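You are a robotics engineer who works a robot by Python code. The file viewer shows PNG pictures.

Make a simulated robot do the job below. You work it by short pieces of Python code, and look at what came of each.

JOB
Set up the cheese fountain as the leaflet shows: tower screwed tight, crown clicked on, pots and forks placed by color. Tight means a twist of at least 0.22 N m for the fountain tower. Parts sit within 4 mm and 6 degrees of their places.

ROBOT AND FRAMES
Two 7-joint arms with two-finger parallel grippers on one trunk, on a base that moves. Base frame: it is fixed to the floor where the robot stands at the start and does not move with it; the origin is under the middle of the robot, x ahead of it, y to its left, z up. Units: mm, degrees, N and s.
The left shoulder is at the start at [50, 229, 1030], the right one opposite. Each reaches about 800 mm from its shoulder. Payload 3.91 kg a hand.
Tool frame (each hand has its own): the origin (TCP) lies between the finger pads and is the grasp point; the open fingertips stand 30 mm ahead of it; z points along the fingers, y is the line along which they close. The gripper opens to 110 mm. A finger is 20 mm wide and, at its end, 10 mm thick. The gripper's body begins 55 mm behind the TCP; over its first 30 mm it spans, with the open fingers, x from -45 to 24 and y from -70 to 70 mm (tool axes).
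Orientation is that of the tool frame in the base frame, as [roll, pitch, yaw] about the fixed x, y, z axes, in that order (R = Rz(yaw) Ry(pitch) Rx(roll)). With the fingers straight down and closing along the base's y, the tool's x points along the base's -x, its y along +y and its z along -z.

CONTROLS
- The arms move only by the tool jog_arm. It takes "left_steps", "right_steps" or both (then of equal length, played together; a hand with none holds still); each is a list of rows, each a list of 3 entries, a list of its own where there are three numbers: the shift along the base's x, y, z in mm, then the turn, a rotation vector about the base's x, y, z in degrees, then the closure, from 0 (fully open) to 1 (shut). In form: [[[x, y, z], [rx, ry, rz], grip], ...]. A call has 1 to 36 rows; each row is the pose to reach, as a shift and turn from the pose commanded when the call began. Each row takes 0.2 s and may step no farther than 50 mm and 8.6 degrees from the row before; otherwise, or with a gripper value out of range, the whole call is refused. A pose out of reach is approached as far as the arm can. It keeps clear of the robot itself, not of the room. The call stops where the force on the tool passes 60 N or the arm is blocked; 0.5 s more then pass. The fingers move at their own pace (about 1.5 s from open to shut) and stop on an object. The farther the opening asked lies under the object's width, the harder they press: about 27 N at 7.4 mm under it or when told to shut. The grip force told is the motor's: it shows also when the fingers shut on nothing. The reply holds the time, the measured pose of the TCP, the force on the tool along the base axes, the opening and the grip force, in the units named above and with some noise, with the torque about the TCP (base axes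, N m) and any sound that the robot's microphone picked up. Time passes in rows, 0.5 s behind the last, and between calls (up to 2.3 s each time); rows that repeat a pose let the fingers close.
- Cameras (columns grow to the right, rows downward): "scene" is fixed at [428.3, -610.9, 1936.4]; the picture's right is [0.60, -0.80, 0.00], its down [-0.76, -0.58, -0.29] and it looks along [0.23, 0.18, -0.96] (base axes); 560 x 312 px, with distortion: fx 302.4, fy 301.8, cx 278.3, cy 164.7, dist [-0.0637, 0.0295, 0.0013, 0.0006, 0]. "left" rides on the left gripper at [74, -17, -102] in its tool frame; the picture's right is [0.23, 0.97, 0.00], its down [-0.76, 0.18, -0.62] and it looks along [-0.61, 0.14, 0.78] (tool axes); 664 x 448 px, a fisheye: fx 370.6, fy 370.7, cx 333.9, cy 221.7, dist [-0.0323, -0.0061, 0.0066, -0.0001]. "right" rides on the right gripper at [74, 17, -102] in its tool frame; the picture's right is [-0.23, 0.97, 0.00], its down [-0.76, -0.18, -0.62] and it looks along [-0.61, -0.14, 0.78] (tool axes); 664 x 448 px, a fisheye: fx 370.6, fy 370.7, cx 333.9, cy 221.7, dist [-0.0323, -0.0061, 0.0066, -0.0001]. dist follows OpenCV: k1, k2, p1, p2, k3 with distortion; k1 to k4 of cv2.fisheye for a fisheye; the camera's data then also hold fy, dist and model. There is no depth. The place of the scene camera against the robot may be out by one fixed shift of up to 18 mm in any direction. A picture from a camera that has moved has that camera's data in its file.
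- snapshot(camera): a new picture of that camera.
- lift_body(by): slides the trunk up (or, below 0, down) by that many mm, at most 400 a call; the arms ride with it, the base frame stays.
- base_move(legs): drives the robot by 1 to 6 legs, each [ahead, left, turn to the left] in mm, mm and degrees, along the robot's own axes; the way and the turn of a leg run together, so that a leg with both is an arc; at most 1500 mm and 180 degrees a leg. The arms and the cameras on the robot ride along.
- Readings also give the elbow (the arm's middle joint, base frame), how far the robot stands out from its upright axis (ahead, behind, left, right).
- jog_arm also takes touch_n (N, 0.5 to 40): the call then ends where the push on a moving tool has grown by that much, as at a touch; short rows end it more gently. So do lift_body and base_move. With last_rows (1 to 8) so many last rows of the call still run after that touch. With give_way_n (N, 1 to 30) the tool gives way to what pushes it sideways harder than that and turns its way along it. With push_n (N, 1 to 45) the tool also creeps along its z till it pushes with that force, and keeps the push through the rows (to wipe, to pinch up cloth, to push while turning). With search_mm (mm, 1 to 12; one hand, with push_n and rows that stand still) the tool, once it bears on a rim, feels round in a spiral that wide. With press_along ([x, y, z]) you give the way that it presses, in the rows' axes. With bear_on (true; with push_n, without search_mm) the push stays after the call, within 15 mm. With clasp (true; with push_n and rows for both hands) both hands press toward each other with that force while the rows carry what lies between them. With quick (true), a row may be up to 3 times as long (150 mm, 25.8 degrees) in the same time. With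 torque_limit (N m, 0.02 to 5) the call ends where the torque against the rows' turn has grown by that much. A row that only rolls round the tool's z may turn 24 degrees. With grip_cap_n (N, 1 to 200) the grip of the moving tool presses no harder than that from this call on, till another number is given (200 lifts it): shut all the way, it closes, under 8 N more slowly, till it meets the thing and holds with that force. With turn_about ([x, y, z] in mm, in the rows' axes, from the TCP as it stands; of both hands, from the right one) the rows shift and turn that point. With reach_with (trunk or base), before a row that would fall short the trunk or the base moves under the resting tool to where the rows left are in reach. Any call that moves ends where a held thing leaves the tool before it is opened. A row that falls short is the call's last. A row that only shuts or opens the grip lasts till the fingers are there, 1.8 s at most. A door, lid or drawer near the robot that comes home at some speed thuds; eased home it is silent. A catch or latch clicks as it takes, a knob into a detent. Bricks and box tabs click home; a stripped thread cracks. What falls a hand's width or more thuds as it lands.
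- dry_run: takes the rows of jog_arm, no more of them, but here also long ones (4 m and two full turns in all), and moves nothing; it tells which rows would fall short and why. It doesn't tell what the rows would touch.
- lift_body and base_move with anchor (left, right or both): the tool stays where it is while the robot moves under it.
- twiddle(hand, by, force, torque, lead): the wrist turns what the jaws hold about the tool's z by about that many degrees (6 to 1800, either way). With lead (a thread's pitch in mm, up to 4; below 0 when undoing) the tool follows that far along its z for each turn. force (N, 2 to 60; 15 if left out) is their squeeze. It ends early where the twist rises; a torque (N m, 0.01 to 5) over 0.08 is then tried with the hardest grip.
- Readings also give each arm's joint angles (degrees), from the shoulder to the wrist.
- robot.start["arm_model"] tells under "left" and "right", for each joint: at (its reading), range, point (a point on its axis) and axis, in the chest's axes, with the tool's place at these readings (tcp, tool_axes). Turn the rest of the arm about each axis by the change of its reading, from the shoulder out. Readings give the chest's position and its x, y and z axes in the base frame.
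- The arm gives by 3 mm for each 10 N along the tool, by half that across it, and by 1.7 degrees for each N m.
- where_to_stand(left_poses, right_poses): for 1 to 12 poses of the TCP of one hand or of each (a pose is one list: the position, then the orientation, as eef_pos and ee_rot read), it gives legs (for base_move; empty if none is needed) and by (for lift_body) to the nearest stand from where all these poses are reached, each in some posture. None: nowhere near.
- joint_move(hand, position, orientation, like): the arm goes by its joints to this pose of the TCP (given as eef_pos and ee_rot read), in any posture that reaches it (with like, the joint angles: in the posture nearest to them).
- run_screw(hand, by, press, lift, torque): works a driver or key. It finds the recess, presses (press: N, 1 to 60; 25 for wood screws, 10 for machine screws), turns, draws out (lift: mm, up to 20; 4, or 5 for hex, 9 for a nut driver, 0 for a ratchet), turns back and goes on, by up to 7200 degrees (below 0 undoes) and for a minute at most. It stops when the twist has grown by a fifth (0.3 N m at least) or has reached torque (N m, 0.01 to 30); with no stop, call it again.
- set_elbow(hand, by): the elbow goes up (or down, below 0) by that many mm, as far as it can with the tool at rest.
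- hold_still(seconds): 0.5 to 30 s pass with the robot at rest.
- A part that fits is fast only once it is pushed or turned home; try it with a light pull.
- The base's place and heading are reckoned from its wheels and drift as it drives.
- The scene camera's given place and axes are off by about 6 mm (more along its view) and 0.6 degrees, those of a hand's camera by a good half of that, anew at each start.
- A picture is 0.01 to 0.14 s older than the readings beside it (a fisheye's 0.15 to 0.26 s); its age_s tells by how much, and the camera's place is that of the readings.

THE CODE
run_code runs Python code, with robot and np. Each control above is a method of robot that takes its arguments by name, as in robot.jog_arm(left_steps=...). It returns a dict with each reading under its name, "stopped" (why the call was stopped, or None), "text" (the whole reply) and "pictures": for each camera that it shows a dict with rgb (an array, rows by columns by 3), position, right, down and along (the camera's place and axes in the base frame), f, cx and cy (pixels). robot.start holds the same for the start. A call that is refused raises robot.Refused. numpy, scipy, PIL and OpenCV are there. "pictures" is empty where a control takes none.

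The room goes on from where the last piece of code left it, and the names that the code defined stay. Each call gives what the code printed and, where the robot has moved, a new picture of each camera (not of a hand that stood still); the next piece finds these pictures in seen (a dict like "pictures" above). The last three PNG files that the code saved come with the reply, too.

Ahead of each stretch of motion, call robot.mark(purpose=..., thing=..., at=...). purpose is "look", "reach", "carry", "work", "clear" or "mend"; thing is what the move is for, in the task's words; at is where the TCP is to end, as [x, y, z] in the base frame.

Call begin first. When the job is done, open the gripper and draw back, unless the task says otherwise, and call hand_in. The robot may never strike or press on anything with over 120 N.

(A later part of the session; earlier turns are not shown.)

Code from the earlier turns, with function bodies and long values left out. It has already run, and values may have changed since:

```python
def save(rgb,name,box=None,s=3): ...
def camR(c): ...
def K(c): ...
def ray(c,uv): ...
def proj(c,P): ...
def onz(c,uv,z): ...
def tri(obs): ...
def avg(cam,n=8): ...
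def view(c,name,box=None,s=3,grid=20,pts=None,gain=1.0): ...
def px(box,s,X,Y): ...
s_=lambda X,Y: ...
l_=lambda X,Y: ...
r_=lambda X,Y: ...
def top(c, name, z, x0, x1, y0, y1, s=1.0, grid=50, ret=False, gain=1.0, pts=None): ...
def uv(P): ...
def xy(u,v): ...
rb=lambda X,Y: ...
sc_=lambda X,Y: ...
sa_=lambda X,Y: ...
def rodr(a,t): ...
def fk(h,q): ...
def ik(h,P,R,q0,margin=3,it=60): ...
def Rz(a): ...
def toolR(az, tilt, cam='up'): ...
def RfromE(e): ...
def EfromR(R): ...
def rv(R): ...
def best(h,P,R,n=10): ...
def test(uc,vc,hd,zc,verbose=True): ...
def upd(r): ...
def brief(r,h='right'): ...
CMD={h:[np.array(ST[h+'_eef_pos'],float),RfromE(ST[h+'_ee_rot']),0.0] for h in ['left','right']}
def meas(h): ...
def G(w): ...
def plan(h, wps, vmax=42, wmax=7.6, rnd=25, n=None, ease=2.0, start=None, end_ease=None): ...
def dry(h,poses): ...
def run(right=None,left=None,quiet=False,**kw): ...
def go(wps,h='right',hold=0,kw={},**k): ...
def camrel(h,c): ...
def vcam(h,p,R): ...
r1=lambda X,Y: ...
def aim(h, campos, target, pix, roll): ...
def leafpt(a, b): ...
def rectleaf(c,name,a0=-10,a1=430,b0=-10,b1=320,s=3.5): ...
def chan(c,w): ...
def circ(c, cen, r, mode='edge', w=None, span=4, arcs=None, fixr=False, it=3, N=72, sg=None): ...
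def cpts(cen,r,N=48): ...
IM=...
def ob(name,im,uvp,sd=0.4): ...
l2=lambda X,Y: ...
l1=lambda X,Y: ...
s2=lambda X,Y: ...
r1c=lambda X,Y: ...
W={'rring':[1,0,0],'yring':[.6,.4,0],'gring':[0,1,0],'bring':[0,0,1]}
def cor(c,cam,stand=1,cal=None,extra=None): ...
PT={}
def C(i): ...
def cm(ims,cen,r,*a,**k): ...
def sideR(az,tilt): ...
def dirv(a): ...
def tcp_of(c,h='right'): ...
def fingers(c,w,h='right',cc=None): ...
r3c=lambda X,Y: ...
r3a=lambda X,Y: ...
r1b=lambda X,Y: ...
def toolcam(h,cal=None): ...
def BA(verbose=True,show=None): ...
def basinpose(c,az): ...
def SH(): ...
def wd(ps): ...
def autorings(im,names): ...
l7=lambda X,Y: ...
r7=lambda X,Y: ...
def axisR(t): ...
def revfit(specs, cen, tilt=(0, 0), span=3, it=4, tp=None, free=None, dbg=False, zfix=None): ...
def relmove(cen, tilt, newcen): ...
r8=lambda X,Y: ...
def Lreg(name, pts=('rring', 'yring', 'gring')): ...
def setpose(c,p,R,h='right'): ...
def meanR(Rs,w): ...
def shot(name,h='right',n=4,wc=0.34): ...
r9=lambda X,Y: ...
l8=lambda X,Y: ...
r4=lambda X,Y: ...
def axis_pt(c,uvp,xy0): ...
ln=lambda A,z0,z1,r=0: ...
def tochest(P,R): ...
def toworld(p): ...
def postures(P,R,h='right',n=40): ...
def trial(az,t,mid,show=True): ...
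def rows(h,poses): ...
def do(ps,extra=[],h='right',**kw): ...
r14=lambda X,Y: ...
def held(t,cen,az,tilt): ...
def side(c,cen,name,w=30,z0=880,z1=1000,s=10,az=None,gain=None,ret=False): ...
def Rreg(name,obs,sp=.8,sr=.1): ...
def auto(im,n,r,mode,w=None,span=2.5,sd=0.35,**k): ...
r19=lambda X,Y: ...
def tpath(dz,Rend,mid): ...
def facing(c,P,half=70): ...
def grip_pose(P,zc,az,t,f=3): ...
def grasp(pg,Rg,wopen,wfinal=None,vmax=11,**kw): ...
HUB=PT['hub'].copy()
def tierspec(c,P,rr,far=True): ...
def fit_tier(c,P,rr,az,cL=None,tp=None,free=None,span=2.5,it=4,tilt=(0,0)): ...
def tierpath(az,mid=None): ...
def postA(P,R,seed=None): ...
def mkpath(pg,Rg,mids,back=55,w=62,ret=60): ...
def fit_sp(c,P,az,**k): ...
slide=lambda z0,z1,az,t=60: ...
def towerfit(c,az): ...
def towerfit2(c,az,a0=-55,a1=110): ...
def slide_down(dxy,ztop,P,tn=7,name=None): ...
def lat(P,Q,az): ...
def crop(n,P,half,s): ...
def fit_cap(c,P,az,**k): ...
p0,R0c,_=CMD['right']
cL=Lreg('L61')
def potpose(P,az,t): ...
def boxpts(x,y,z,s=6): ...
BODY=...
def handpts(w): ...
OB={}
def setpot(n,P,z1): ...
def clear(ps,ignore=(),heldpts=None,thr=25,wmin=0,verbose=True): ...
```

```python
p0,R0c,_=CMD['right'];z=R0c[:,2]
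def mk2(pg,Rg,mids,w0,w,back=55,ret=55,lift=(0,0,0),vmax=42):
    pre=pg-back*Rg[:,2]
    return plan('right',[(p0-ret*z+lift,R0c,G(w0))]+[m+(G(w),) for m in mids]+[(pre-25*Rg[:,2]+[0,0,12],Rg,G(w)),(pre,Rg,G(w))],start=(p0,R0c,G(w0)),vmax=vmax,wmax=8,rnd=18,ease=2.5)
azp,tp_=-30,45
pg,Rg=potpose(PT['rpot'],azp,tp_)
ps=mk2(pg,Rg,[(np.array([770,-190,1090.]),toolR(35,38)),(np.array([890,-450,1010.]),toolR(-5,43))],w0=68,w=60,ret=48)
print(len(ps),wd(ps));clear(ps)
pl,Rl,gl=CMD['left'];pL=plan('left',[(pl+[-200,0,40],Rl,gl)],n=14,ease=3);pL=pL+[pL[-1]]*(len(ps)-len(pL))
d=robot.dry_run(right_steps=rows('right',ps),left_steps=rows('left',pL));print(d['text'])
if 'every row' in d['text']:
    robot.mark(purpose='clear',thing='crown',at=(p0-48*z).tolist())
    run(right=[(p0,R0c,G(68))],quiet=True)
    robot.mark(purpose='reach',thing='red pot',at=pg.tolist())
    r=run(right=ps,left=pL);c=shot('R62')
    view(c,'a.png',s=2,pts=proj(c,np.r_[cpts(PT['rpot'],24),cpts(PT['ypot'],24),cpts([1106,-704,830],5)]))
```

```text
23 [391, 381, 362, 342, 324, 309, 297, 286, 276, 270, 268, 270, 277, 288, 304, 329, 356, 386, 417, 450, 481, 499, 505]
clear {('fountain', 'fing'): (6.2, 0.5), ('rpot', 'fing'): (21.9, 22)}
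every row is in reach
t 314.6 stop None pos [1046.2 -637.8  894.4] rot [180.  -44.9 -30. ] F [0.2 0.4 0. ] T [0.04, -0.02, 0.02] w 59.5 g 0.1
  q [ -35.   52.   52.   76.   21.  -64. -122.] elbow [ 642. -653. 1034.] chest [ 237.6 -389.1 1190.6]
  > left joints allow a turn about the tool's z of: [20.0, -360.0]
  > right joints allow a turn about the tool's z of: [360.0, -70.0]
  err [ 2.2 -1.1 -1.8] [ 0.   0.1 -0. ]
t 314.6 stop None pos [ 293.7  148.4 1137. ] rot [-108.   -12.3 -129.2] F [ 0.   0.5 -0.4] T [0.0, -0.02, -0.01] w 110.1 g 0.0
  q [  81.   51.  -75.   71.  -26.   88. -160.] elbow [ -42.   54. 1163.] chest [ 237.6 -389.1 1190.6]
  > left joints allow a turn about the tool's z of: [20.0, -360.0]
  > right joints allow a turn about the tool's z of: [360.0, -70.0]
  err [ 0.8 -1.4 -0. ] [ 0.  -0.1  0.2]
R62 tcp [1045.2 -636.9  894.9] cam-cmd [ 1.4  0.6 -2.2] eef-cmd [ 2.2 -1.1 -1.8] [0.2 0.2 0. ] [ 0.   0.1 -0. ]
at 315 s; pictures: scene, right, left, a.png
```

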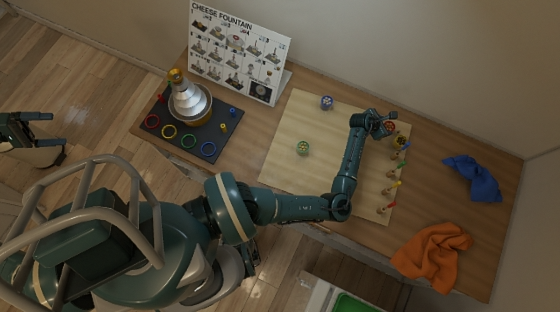

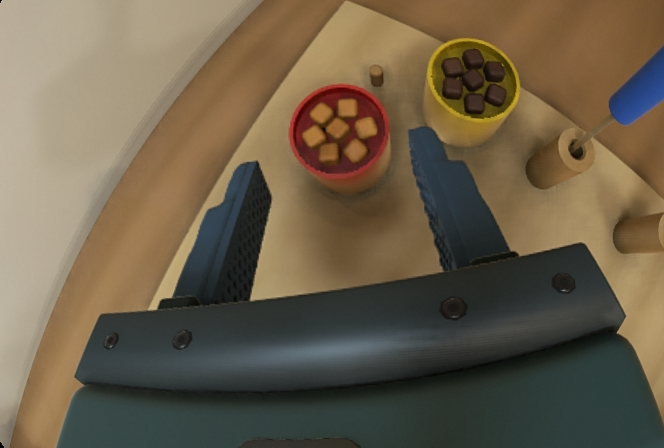

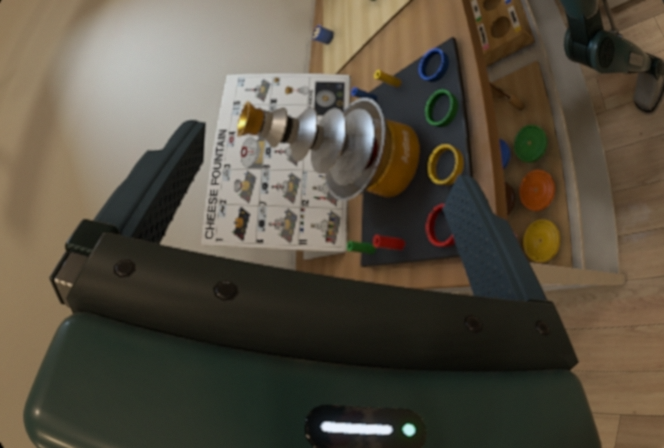

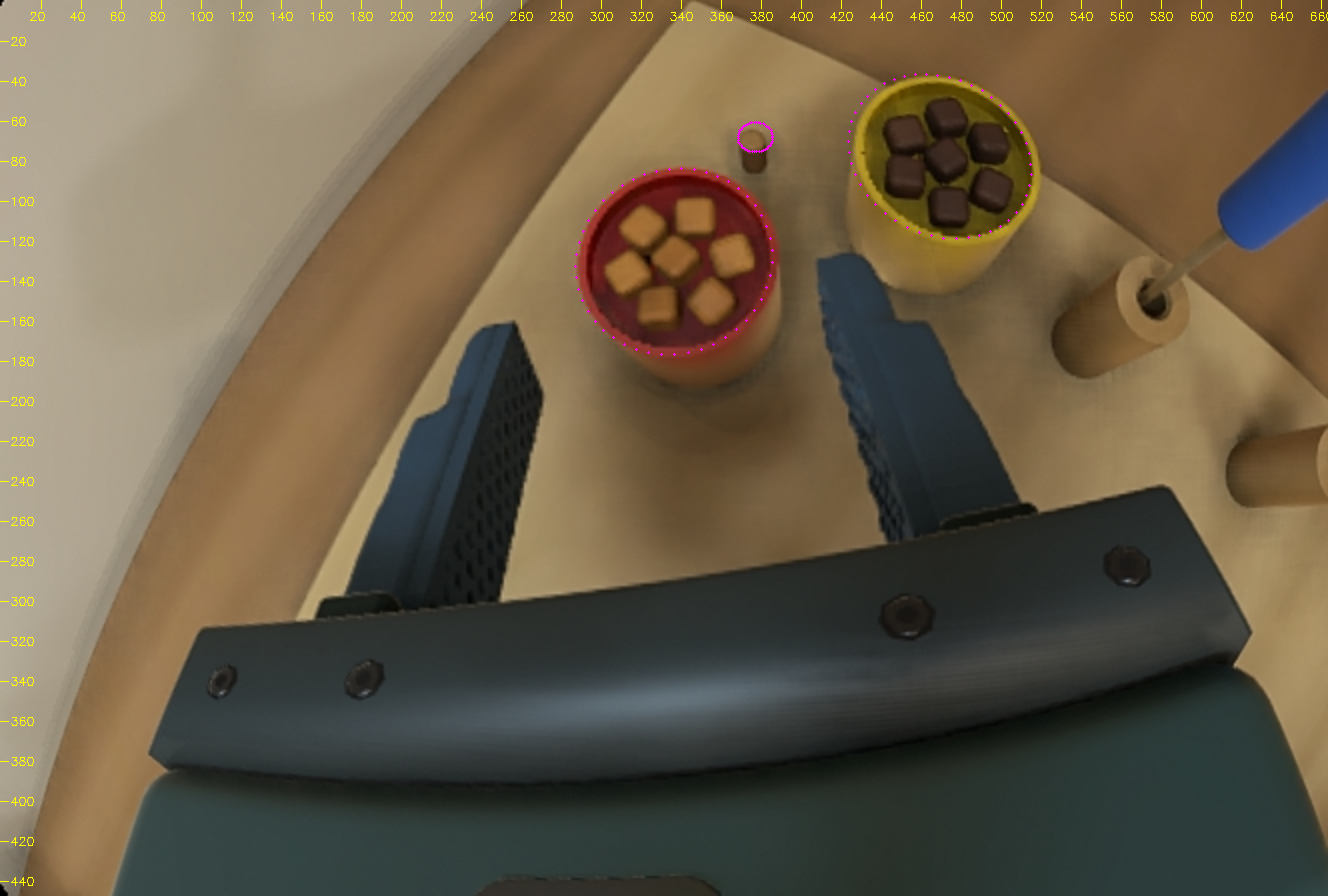

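```python
def fit_pot(c,P,az,arcs=None,**k):
    return revfit([(c,0,24.0,'edge',None,arcs or [(az-110,az+110)]),(c,0,22.0,'edge',None,[(az-110,az+110)])],P,span=1.6,it=5,**k)
f=circ(c,PT['rpot'],23,'ridge',[1,0,0] if False else None,span=3);print(f['cen'],f['r'],f['res'])
print(W)
f=circ(c,PT['rpot'],23,'ridge',W['rring'],span=3);print(f['cen'],f['r'],f['res']);fr=f
f=circ(c,PT['ypot'],23,'ridge',W['yring'],span=3);print(f['cen'],f['r'],f['res']);fy=f
fo=circ(c,fr['cen'],24.3,'edge',span=1,arcs=[(azp-110,azp+110)]);print(fo['cen'],fo['r'],fo['res'])
print('peg base',onz(c,(376.5,80),807.5))
view(c,'a.png',(270,20,540,210),5,pts=np.r_[fr['pts'],fy['pts'],fo['pts']])
```

```text
[1084.5 -660.1  853.4] 24.504728029178953 0.6108114858951765
{'rring': [1, 0, 0], 'yring': [0.6, 0.4, 0], 'gring': [0, 1, 0], 'bring': [0, 0, 1]}
[1083.  -660.5  853.4] 23.332606113012222 0.07259950063979659
[1060.  -731.1  853.3] 23.408034950979452 0.07487647974618206
[1082.9 -660.5  853.4] 24.467444474875524 0.0938953698549021
peg base [1109.5 -705.   807.5]
at 315 s; pictures: a.png
```

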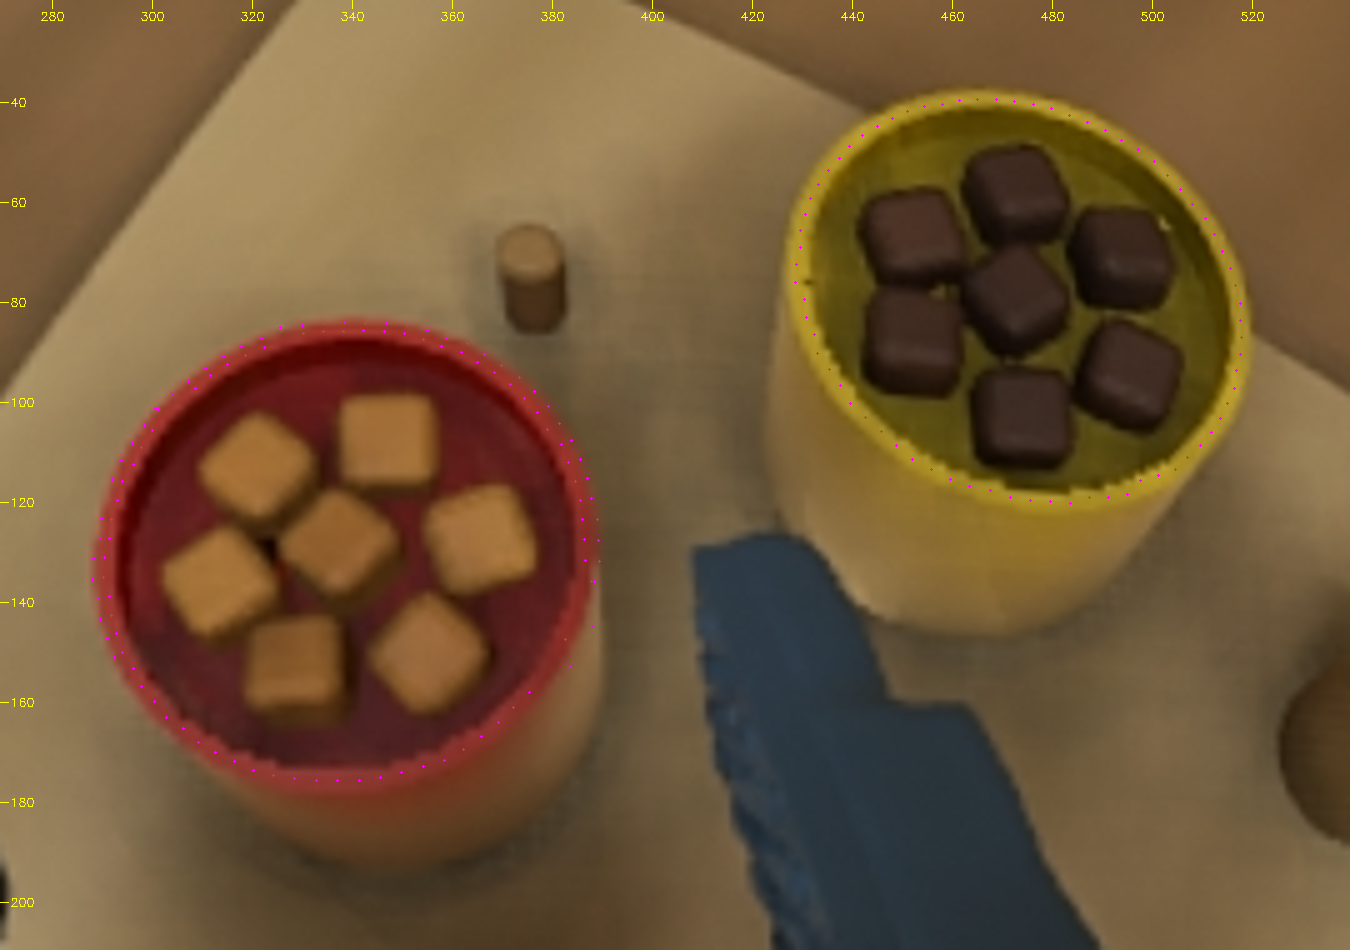

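```python
PT['rpot']=fr['cen'].copy();PT['ypot']=fy['cen'].copy();OB['peg']=[(1109,-705,4.5,800,833)]
for n in ['rpot','ypot']: setpot(n,PT[n],853.5)
pg,Rg=potpose(PT['rpot'],azp,tp_);pg=pg-[1.0,0.1,-1.2]
clear([(pg,Rg,G(57))])
robot.mark(purpose='reach',thing='red pot',at=pg.tolist())
r=grasp(pg,Rg,57);c=shot('R63',wc=0)
f=circ(c,PT['rpot'],23.35,'ridge',W['rring'],span=3,arcs=[(azp-60,azp+60),(azp+120,azp+240)]);print(f['cen'],f['r'],f['res'])
print(tri([(C('R62'),fr['uv']),(c,f['uv'])]))
view(c,'a.png',(200,60,480,300),4,pts=f['pts'])
```

```text
clear {('rpot', 'fing'): (3.4, 0), ('ypot', 'fing'): (5.8, 0), ('floor', 'fing'): (19.2, 0), ('peg', 'fing'): (23.4, 0)}
12 rows: every row is in reach
t 317.5 stop None pos [1075.8 -656.6  857.8] rot [-179.9  -44.9  -30.1] F [ 0.1 -0.6  0. ] T [0.02, -0.02, 0.0] w 46.7 g 27.0
  q [ -27.   56.   43.   58.   22.  -53. -124.] elbow [ 667. -636. 1036.] chest [ 237.6 -389.1 1190.6]
  > right joints allow a turn about the tool's z of: [360.0, -80.0]
  err [ 0.2  0.3 -0.7] [ 0.1  0.1 -0. ]
R63 tcp [1075.8 -656.6  857.1] cam-cmd [ 0.3  0.2 -2.1] eef-cmd [ 0.2  0.3 -0.7] [ 0.1  0.1 -0.1] [ 0.1  0.1 -0. ]
[1081.1 -659.9  853.4] 24.291125973206192 0.1414124173764595
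(array([1079.3, -659.8,  862.4]), [array([0.9, 0. ]), array([-1.3, -0.1])])
at 318 s; pictures: scene, right, a.png
```

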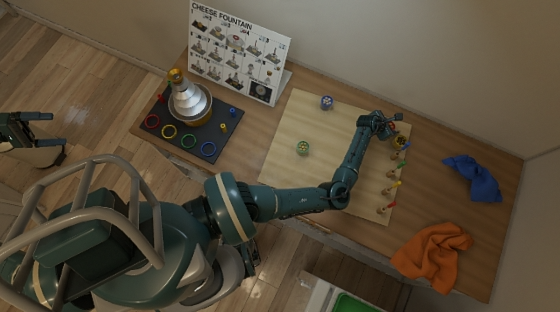

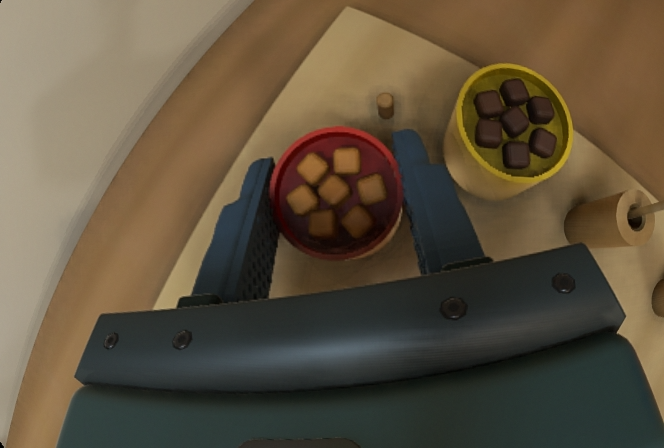

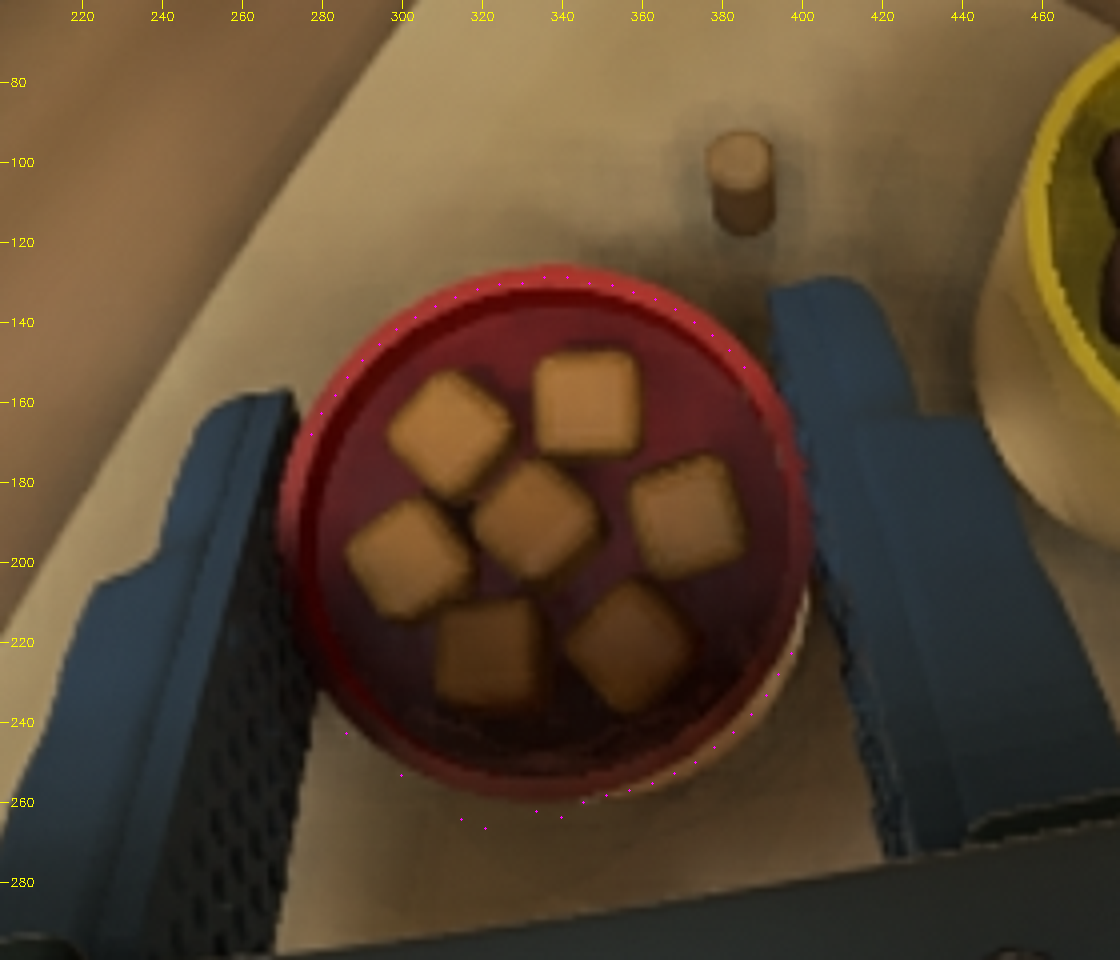

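```python
WC={'r':[1,-1,0],'y':[.5,.5,-1],'g':[-1,1,0],'b':[-1,0,1]}
x,e=revfit([(c,0,24.3,'in',WC['r'],[(azp-60,azp+60),(azp+120,azp+240)]),(c,0,22.2,'out',[1,0,0],None)],PT['rpot'],span=1.5,it=5,tp=0.01,zfix=0.01,free={'ro':[(0,'r')],'ri':[(1,'r')]})
view(c,'a.png',(250,100,430,280),5,pts=np.vstack(e))
p,R=c['tcp'];top_t=R.T@(x[:3]-p);print(top_t)
def potpts(t):
    R=toolR(0,t);return top_t+np.vstack([cpts([0,0,-h],24.3,24) for h in (0,23,46)])@R
p0,R0c,_=CMD['right']
aze=55
tgt=np.r_[PT['rring'][:2],827.7+10+46]
pe,Re=held(top_t,tgt,aze,tp_)
ps=plan('right',[(p0+[-8,5,45],R0c),(np.array([1010,-560,935.]),toolR(-20,tp_)),(np.array([800,-290,935.]),toolR(12,tp_)),(np.array([625,-175,930.]),toolR(35,tp_)),(np.array([525,-50,920.]),toolR(48,tp_)),(pe+[-5,-35,14],toolR(aze,tp_)),(pe,Re)],vmax=38,wmax=7,rnd=22,ease=3,end_ease=4)
print(len(ps),wd(ps));clear(ps,ignore=['rpot'],heldpts=potpts(tp_),wmin=47)
d=dry('right',ps)
```

```text
fit [1082.1 -660.4  853.4] tilt [-0. -0.] {'ro': np.float64(0.27), 'ri': np.float64(0.28)} res [(49, 0.18), (80, 0.18)]
[2.5 0.1 7.8]
31 [547, 537, 517, 489, 460, 433, 406, 381, 358, 337, 318, 302, 289, 279, 269, 256, 247, 241, 240, 244, 257, 276, 298, 323, 352, 385, 419, 449, 471, 485, 490]
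clear {('rring', 'held'): (9.7, 30), ('ypot', 'fing'): (13.0, 0), ('fountain', 'fing'): (20.1, 25), ('yring', 'held'): (20.5, 27.5), ('peg', 'held'): (24.7, 0)}
31 rows: every row is in reach
at 318 s; pictures: scene, a.png
```

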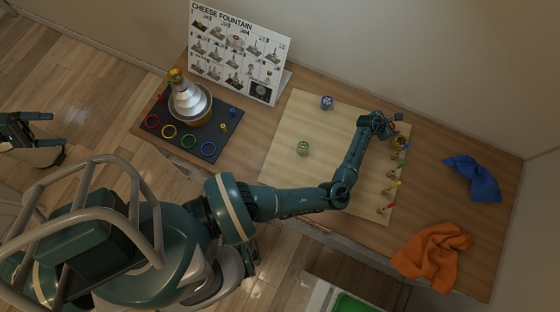

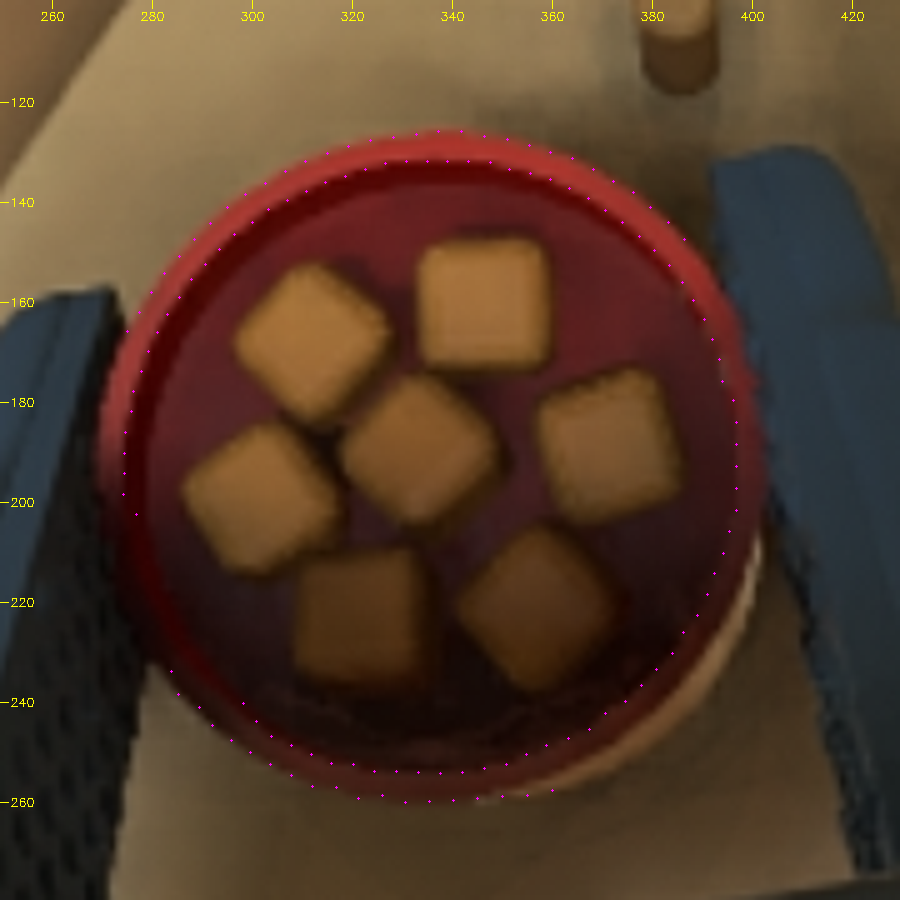

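```python
robot.mark(purpose='carry',thing='red pot',at=held(top_t,np.r_[PT['rring'][:2],857],aze,tp_)[0].tolist())
r=run(right=ps);c=shot('R64',wc=0)
P=c['tcp'][0]+c['tcp'][1]@top_t;print(P)
view(c,'a.png',(150,0,560,300),3,pts=proj(c,np.r_[cpts(P,24.5),cpts(PT['rring'],29.3),cpts(PT['rring'],25.3),cpts(PT['rh'],8,16),cpts(PT['gh'],8,16),cpts([HUB[0],HUB[1],901],84.5)]))
```

```text
t 324.0 stop None pos [528.5 116.4 885.8] rot [179.8 -45.1  55. ] F [ 0.9  0.6 -0.6] T [0.02, 0.02, 0.01] w 46.7 g 26.6
  q [  40.    2.  -50.   80.   -6.  -80. -124.] elbow [ 553. -268.  960.] chest [ 237.  -389.7 1191.8]
  > right joints allow a turn about the tool's z of: [80.0, -110.0]
  err [-0.4  0.5 -1.6] [ 0.  -0.2 -0.1]
R64 tcp [529.2 116.2 885.2] cam-cmd [ 1.   0.2 -2.8] eef-cmd [-0.4  0.5 -1.6] [-0.1 -0.2 -0.2] [ 0.  -0.2 -0.1]
[533.5 122.1 881.5]
at 324 s; pictures: scene, right, a.png
```

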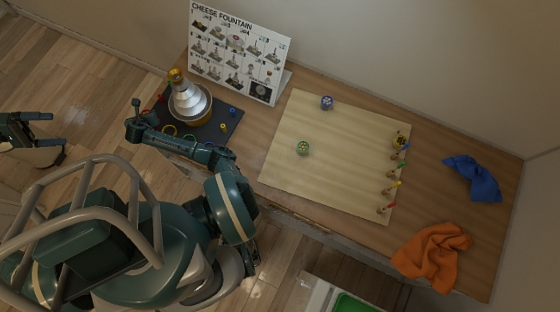

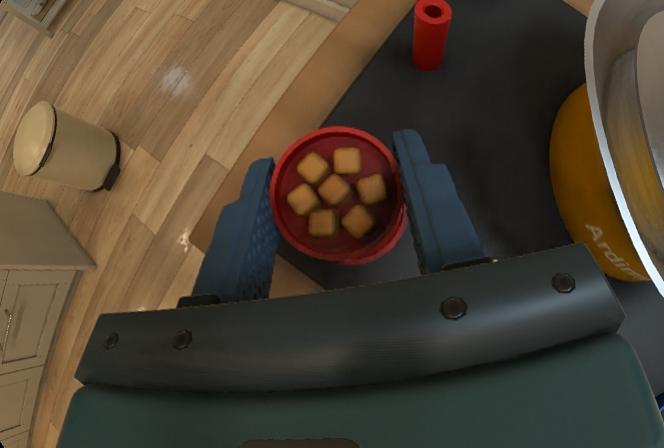

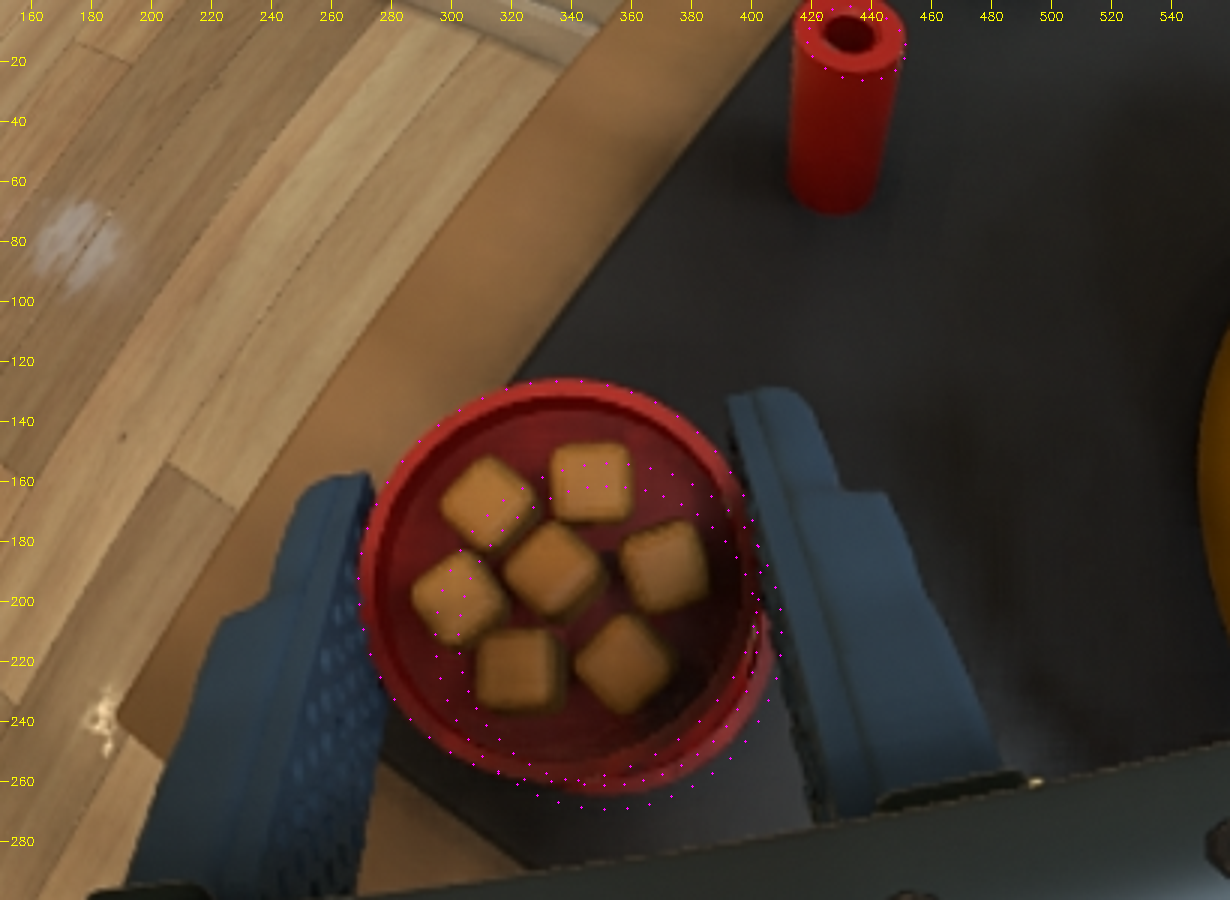

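```python
for n in ['R52','R53','R49']:
    for m,r_ in (('in',29),('out',25.5)):
        f=circ(C(n),PT['rring'],r_,m,WC['r'],span=2.5,arcs=[(100,260)] if m=='in' else [(100,260)]);print(n,m,f['cen'],round(f['r'],2),round(f['res'],2))
c=shot('R64',wc=0,n=8)
for r_ in (28.3,29.3):
    f=circ(c,PT['rring'],r_,'in',WC['r'],span=3,arcs=[(aze+175,aze+255)],fixr=True,N=180);print(r_,f['cen'],f['res'],f['n'])
fh=circ(c,PT['rh'],4.2,'out',[1,0,0],span=2);print('rh',fh['cen']-PT['rh'],fh['r'])
x,e=revfit([(c,0,24.57,'in',WC['r'],[(aze-60,aze+60),(aze+120,aze+165)]),(c,0,22.5,'out',[1,0,0],None)],P,span=1.5,it=5,tp=0.01,zfix=0.01)
view(c,'a.png',(300,170,430,280),8,grid=10,pts=f['pts'],gain=1.6)
IM['L64']=('left',1,avg('left',8));cL=C('L64');u=proj(cL,PT['rring']);view(cL,'b.png',(u[0]-70,u[1]-70,u[0]+70,u[1]+50),7,gain=1.4)
```

```text
R52 in [530.5 121.1 827.5] 29.31 0.12
R52 out [530.9 121.1 827.5] 24.48 0.18
R53 in [533.7 122.6 827.5] 29.35 0.06
R53 out [533.5 122.3 827.5] 24.5 0.33
R49 in [532.1 121.5 827.5] 29.28 0.07
R49 out [531.9 121.4 827.5] 24.53 0.12
R64 tcp [529.2 116.2 885.2] cam-cmd [ 1.   0.2 -2.8] eef-cmd [-0.4  0.5 -1.6] [-0.1 -0.2 -0.2] [ 0.  -0.2 -0.1]
28.3 [534.4 122.7 827.5] 0.06290582893027086 40
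29.3 [534.5 123.7 827.5] 0.08186331743914899 40
rh [0.6 1.8 0. ] 4.117960463831452
fit [533.6 122.1 881.5] tilt [-0. -0.] {} res [(42, 0.15), (90, 0.21)]
at 324 s; pictures: a.png, b.png
```

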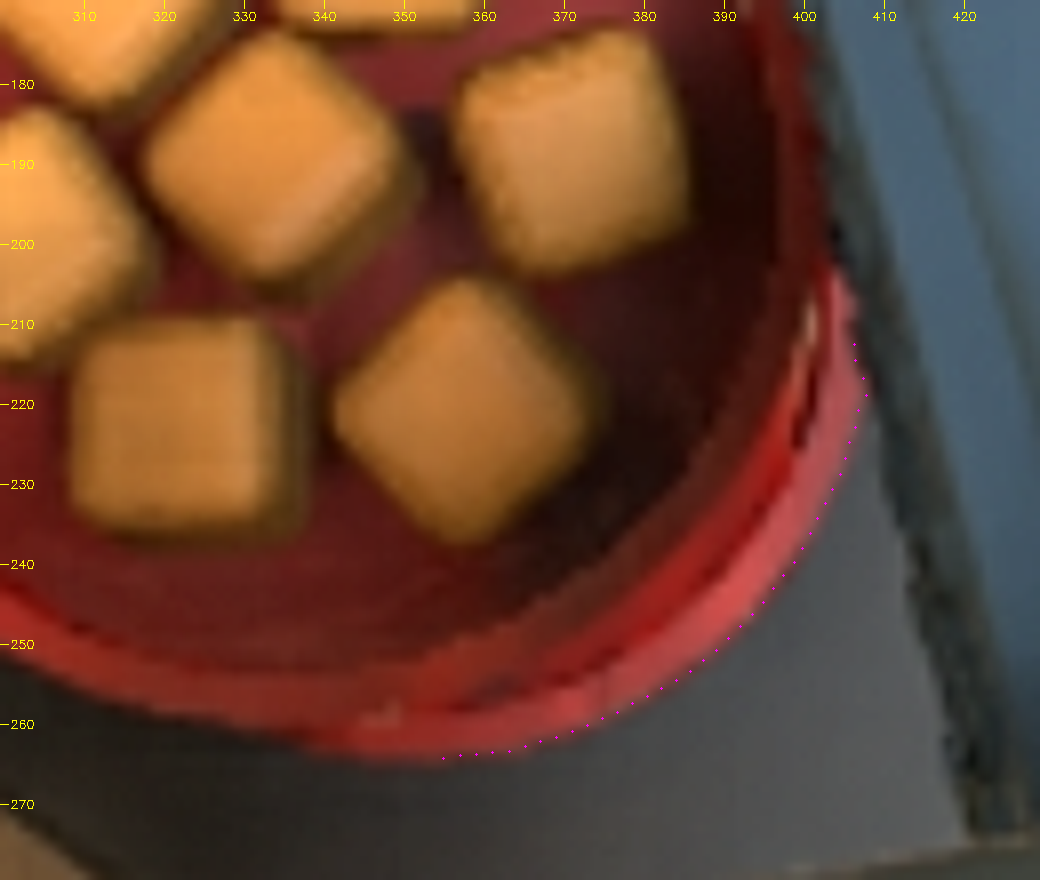

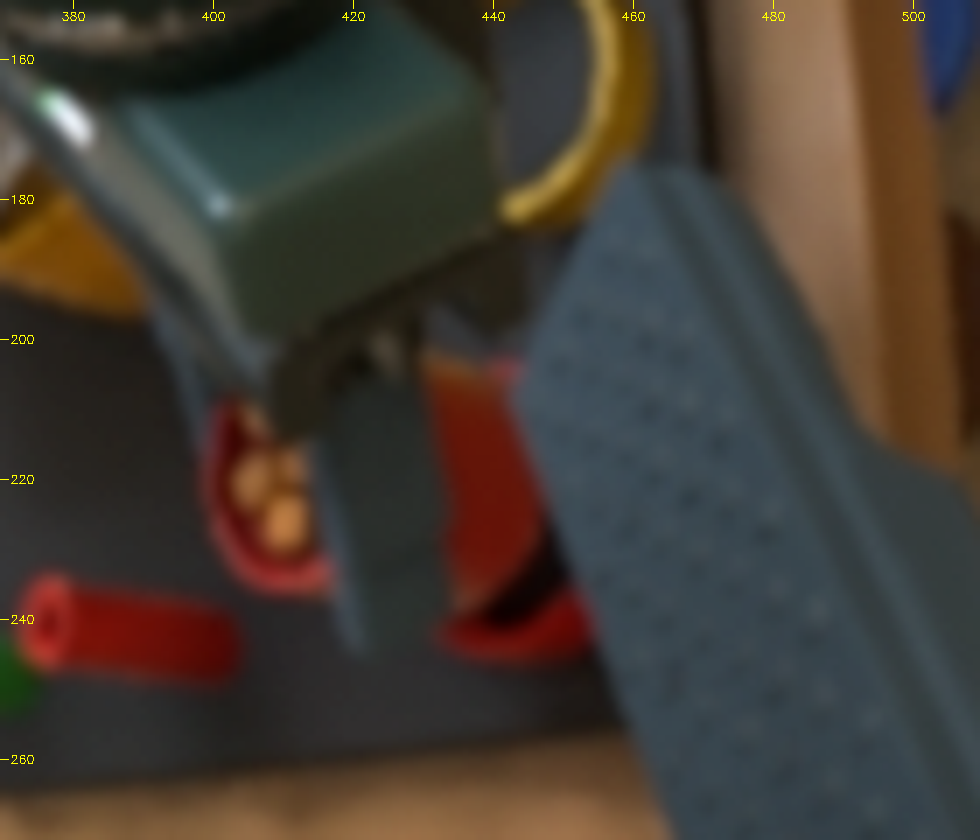

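```python
def lower(dxy,dz,tn=5,v=4.5,first=3):
    p0,R0c,g=CMD['right'];dxy=np.r_[dxy[:2],0];assert np.linalg.norm(dxy)<4.5
    ps=[(p0+dxy*0.7+[0,0,-first*0.3],R0c,g),(p0+dxy+[0,0,-first],R0c,g)]+plan('right',[(p0+dxy+[0,0,-dz],R0c)],vmax=v,ease=0.01,end_ease=2,start=(p0+dxy+[0,0,-first],R0c,g))
    return do(ps,touch_n=tn)
r=lower(np.array([0.7,1.55]),28)
c=shot('R65',wc=0);print('top',c['tcp'][0]+c['tcp'][1]@top_t)
IM['L65']=('left',1,avg('left',8));cL=C('L65');u=proj(cL,PT['rring']);view(cL,'b.png',(u[0]-70,u[1]-70,u[0]+70,u[1]+50),7,gain=1.4)
```

```text
9 rows: every row is in reach
t 325.8 stop stopped in row 6 (right hand): the force on the tool changed by as much as was asked; the commanded pose now lies on the row's line, as far along as the tool got pos [529.9 116.4 873.9] rot [179.7 -45.1  55. ] F [ 0.1 -1.5  0.4] T [-0.08, -0.01, -0.01] w 46.7 g 26.9
  q [  39.    2.  -51.   78.   -7.  -78. -123.] elbow [ 555. -270.  960.] chest [ 236.9 -390.2 1191.8]
  > right joints allow a turn about the tool's z of: [80.0, -110.0]
  > stopped in row 6 (right hand): the force on the tool changed by as much as was asked; the commanded pose now lies on the row's line, as far along as the tool got
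  err [ 0.3 -1.1 14.5] [-0.  -0.2 -0.2]
R65 tcp [530.2 116.8 873.9] cam-cmd [ 0.6  0.8 -0.1] eef-cmd [0. 0. 0.] [-0.   0.1 -0. ] [0. 0. 0.]
top [534.5 122.7 870.1]
at 326 s; pictures: scene, right, b.png
```

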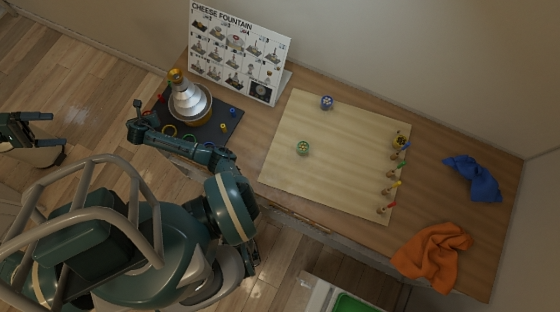

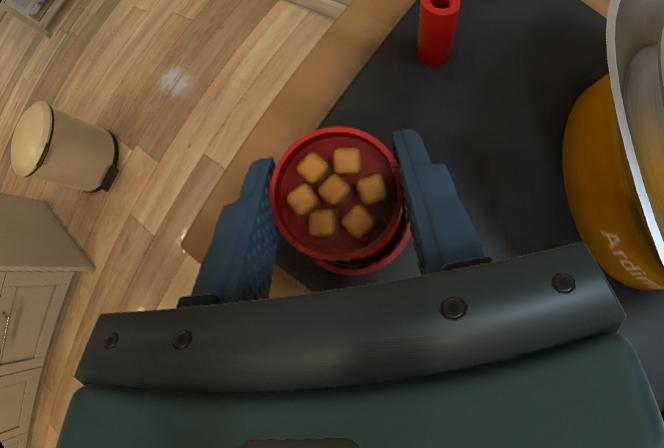

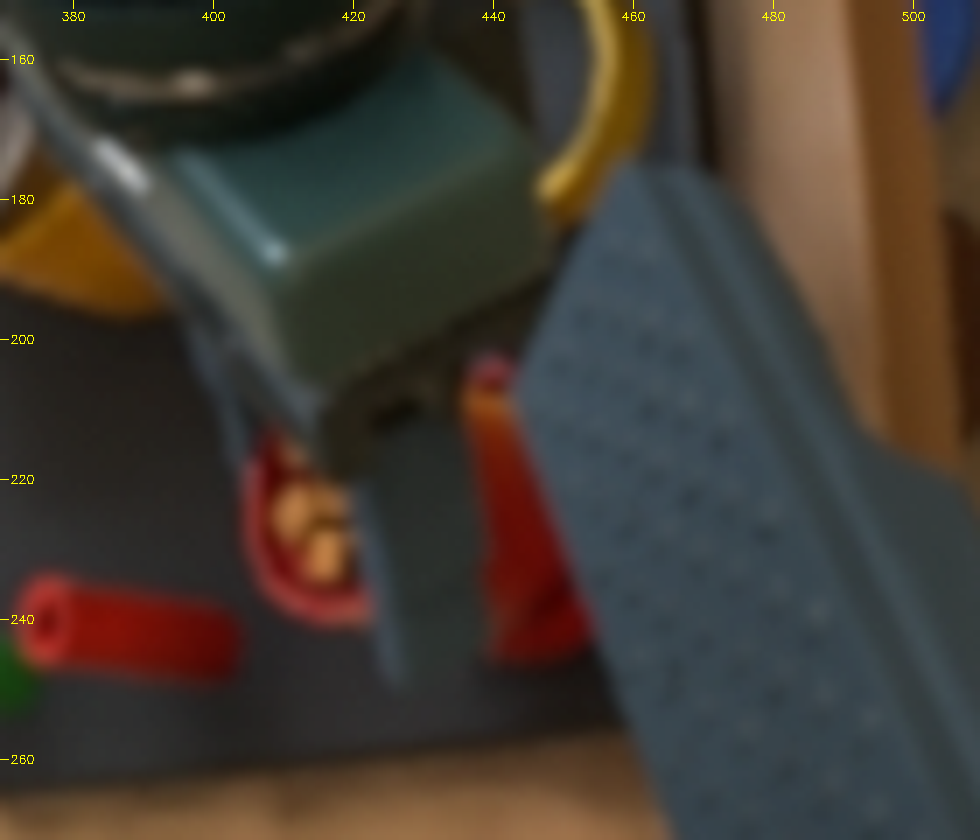

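```python
c=shot('R65',wc=0,n=8);P=c['tcp'][0]+c['tcp'][1]@top_t
f=circ(c,PT['rring'],29.3,'in',WC['r'],span=3,arcs=[(aze+165,aze+255)],fixr=True,N=180);print(f['cen'],f['res'],f['n'])
x,e=revfit([(c,0,24.57,'in',WC['r'],[(aze-60,aze+60),(aze+120,aze+150)]),(c,0,22.5,'out',[1,0,0],None)],P,span=1.5,it=5,tp=0.01,zfix=0.01)
view(c,'a.png',(300,180,430,290),8,grid=10,pts=np.r_[f['pts'],proj(c,cpts(x[:3]-[0,0,46],24)),proj(c,cpts(f['cen'],25.3,120))],gain=1.8)
view(c,'b.png',(300,180,430,290),8,grid=10,gain=1.8)
```

```text
R65 tcp [530.2 116.8 873.9] cam-cmd [ 0.6  0.8 -0.1] eef-cmd [0. 0. 0.] [-0.   0.1 -0. ] [0. 0. 0.]
[533.7 119.7 827.5] 0.06766804464969844 44
fit [534.5 122.7 870.1] tilt [-0. -0.] {} res [(38, 0.19), (90, 0.21)]
at 326 s; pictures: a.png, b.png
```

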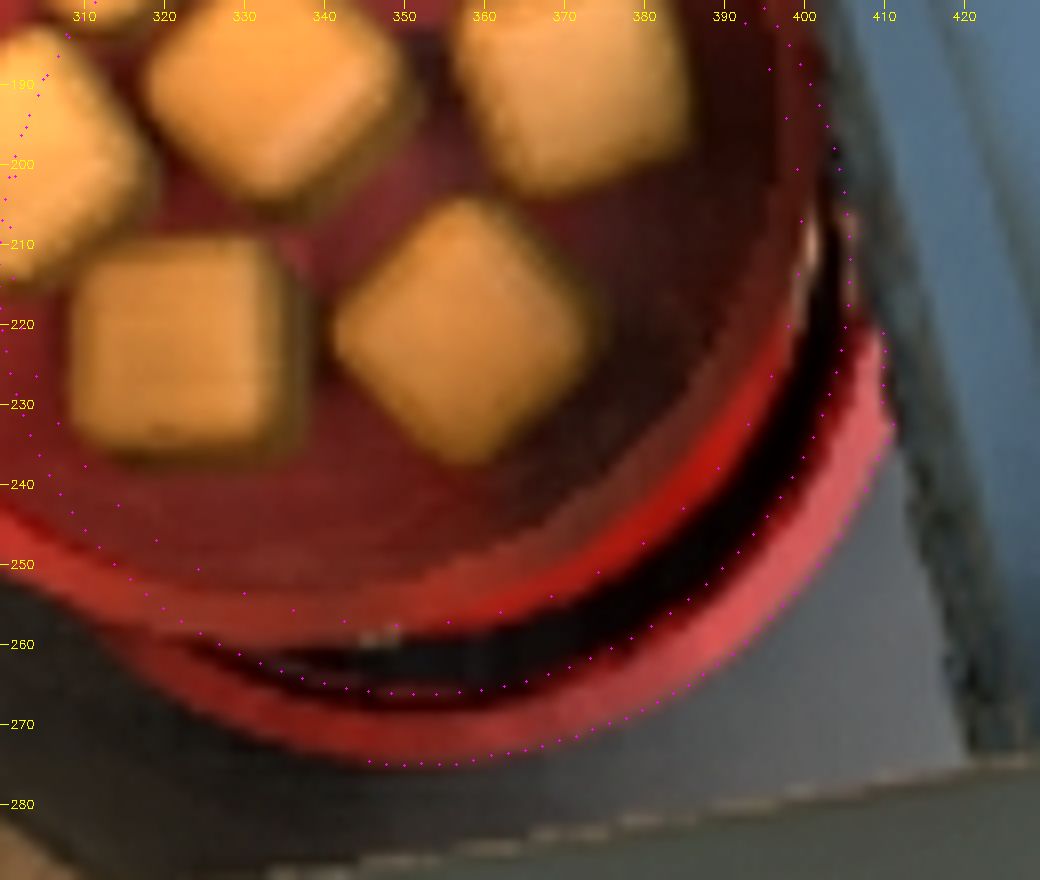

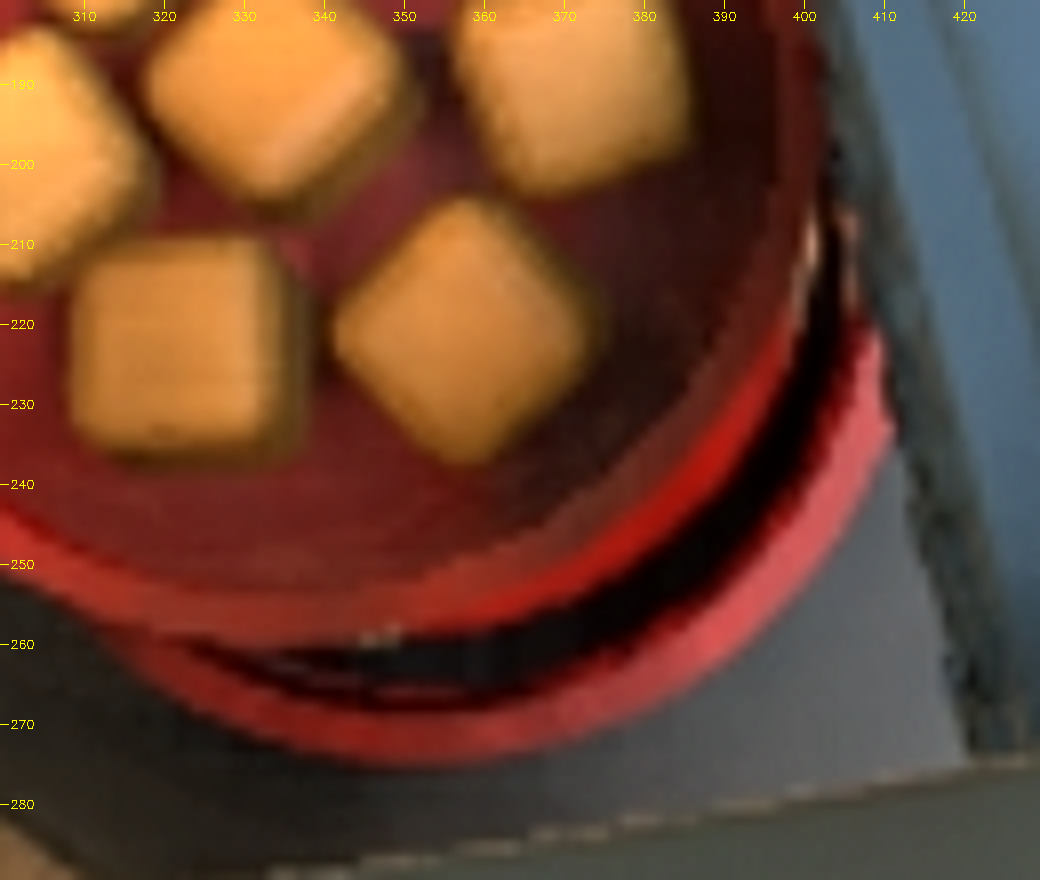

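```python
r=lower(np.array([-0.6,-2.6]),16.5,first=0.5,v=3.5)
c=shot('R66',wc=0);print('top',c['tcp'][0]+c['tcp'][1]@top_t, 'age',robot.snapshot(camera='right')['pictures']['right'].get('age_s'))
view(c,'a.png',(250,100,450,300),5,grid=10,gain=1.6)
```

```text
8 rows: every row is in reach
t 327.9 stop stopped in row 8 (right hand): the force on the tool changed by as much as was asked; the commanded pose now lies on the row's line, as far along as the tool got pos [529.  115.8 863.2] rot [179.9 -45.1  54.9] F [-0.7  0.1  0.9] T [-0.03, 0.03, 0.0] w 46.7 g 26.7
  q [  38.    2.  -51.   78.   -7.  -76. -122.] elbow [ 554. -276.  957.] chest [ 236.9 -389.9 1191.8]
  > right joints allow a turn about the tool's z of: [80.0, -110.0]
  > stopped in row 8 (right hand): the force on the tool changed by as much as was asked; the commanded pose now lies on the row's line, as far along as the tool got
  err [-0.3  2.   5.8] [0.1 0.1 0. ]
R66 tcp [528.8 115.9 862.5] cam-cmd [-0.5  0.2 -1.3] eef-cmd [0. 0. 0.] [-0.   0.1  0.1] [0. 0. 0.]
top [533.1 121.8 858.8] age 0.211
at 328 s; pictures: scene, right, a.png
```

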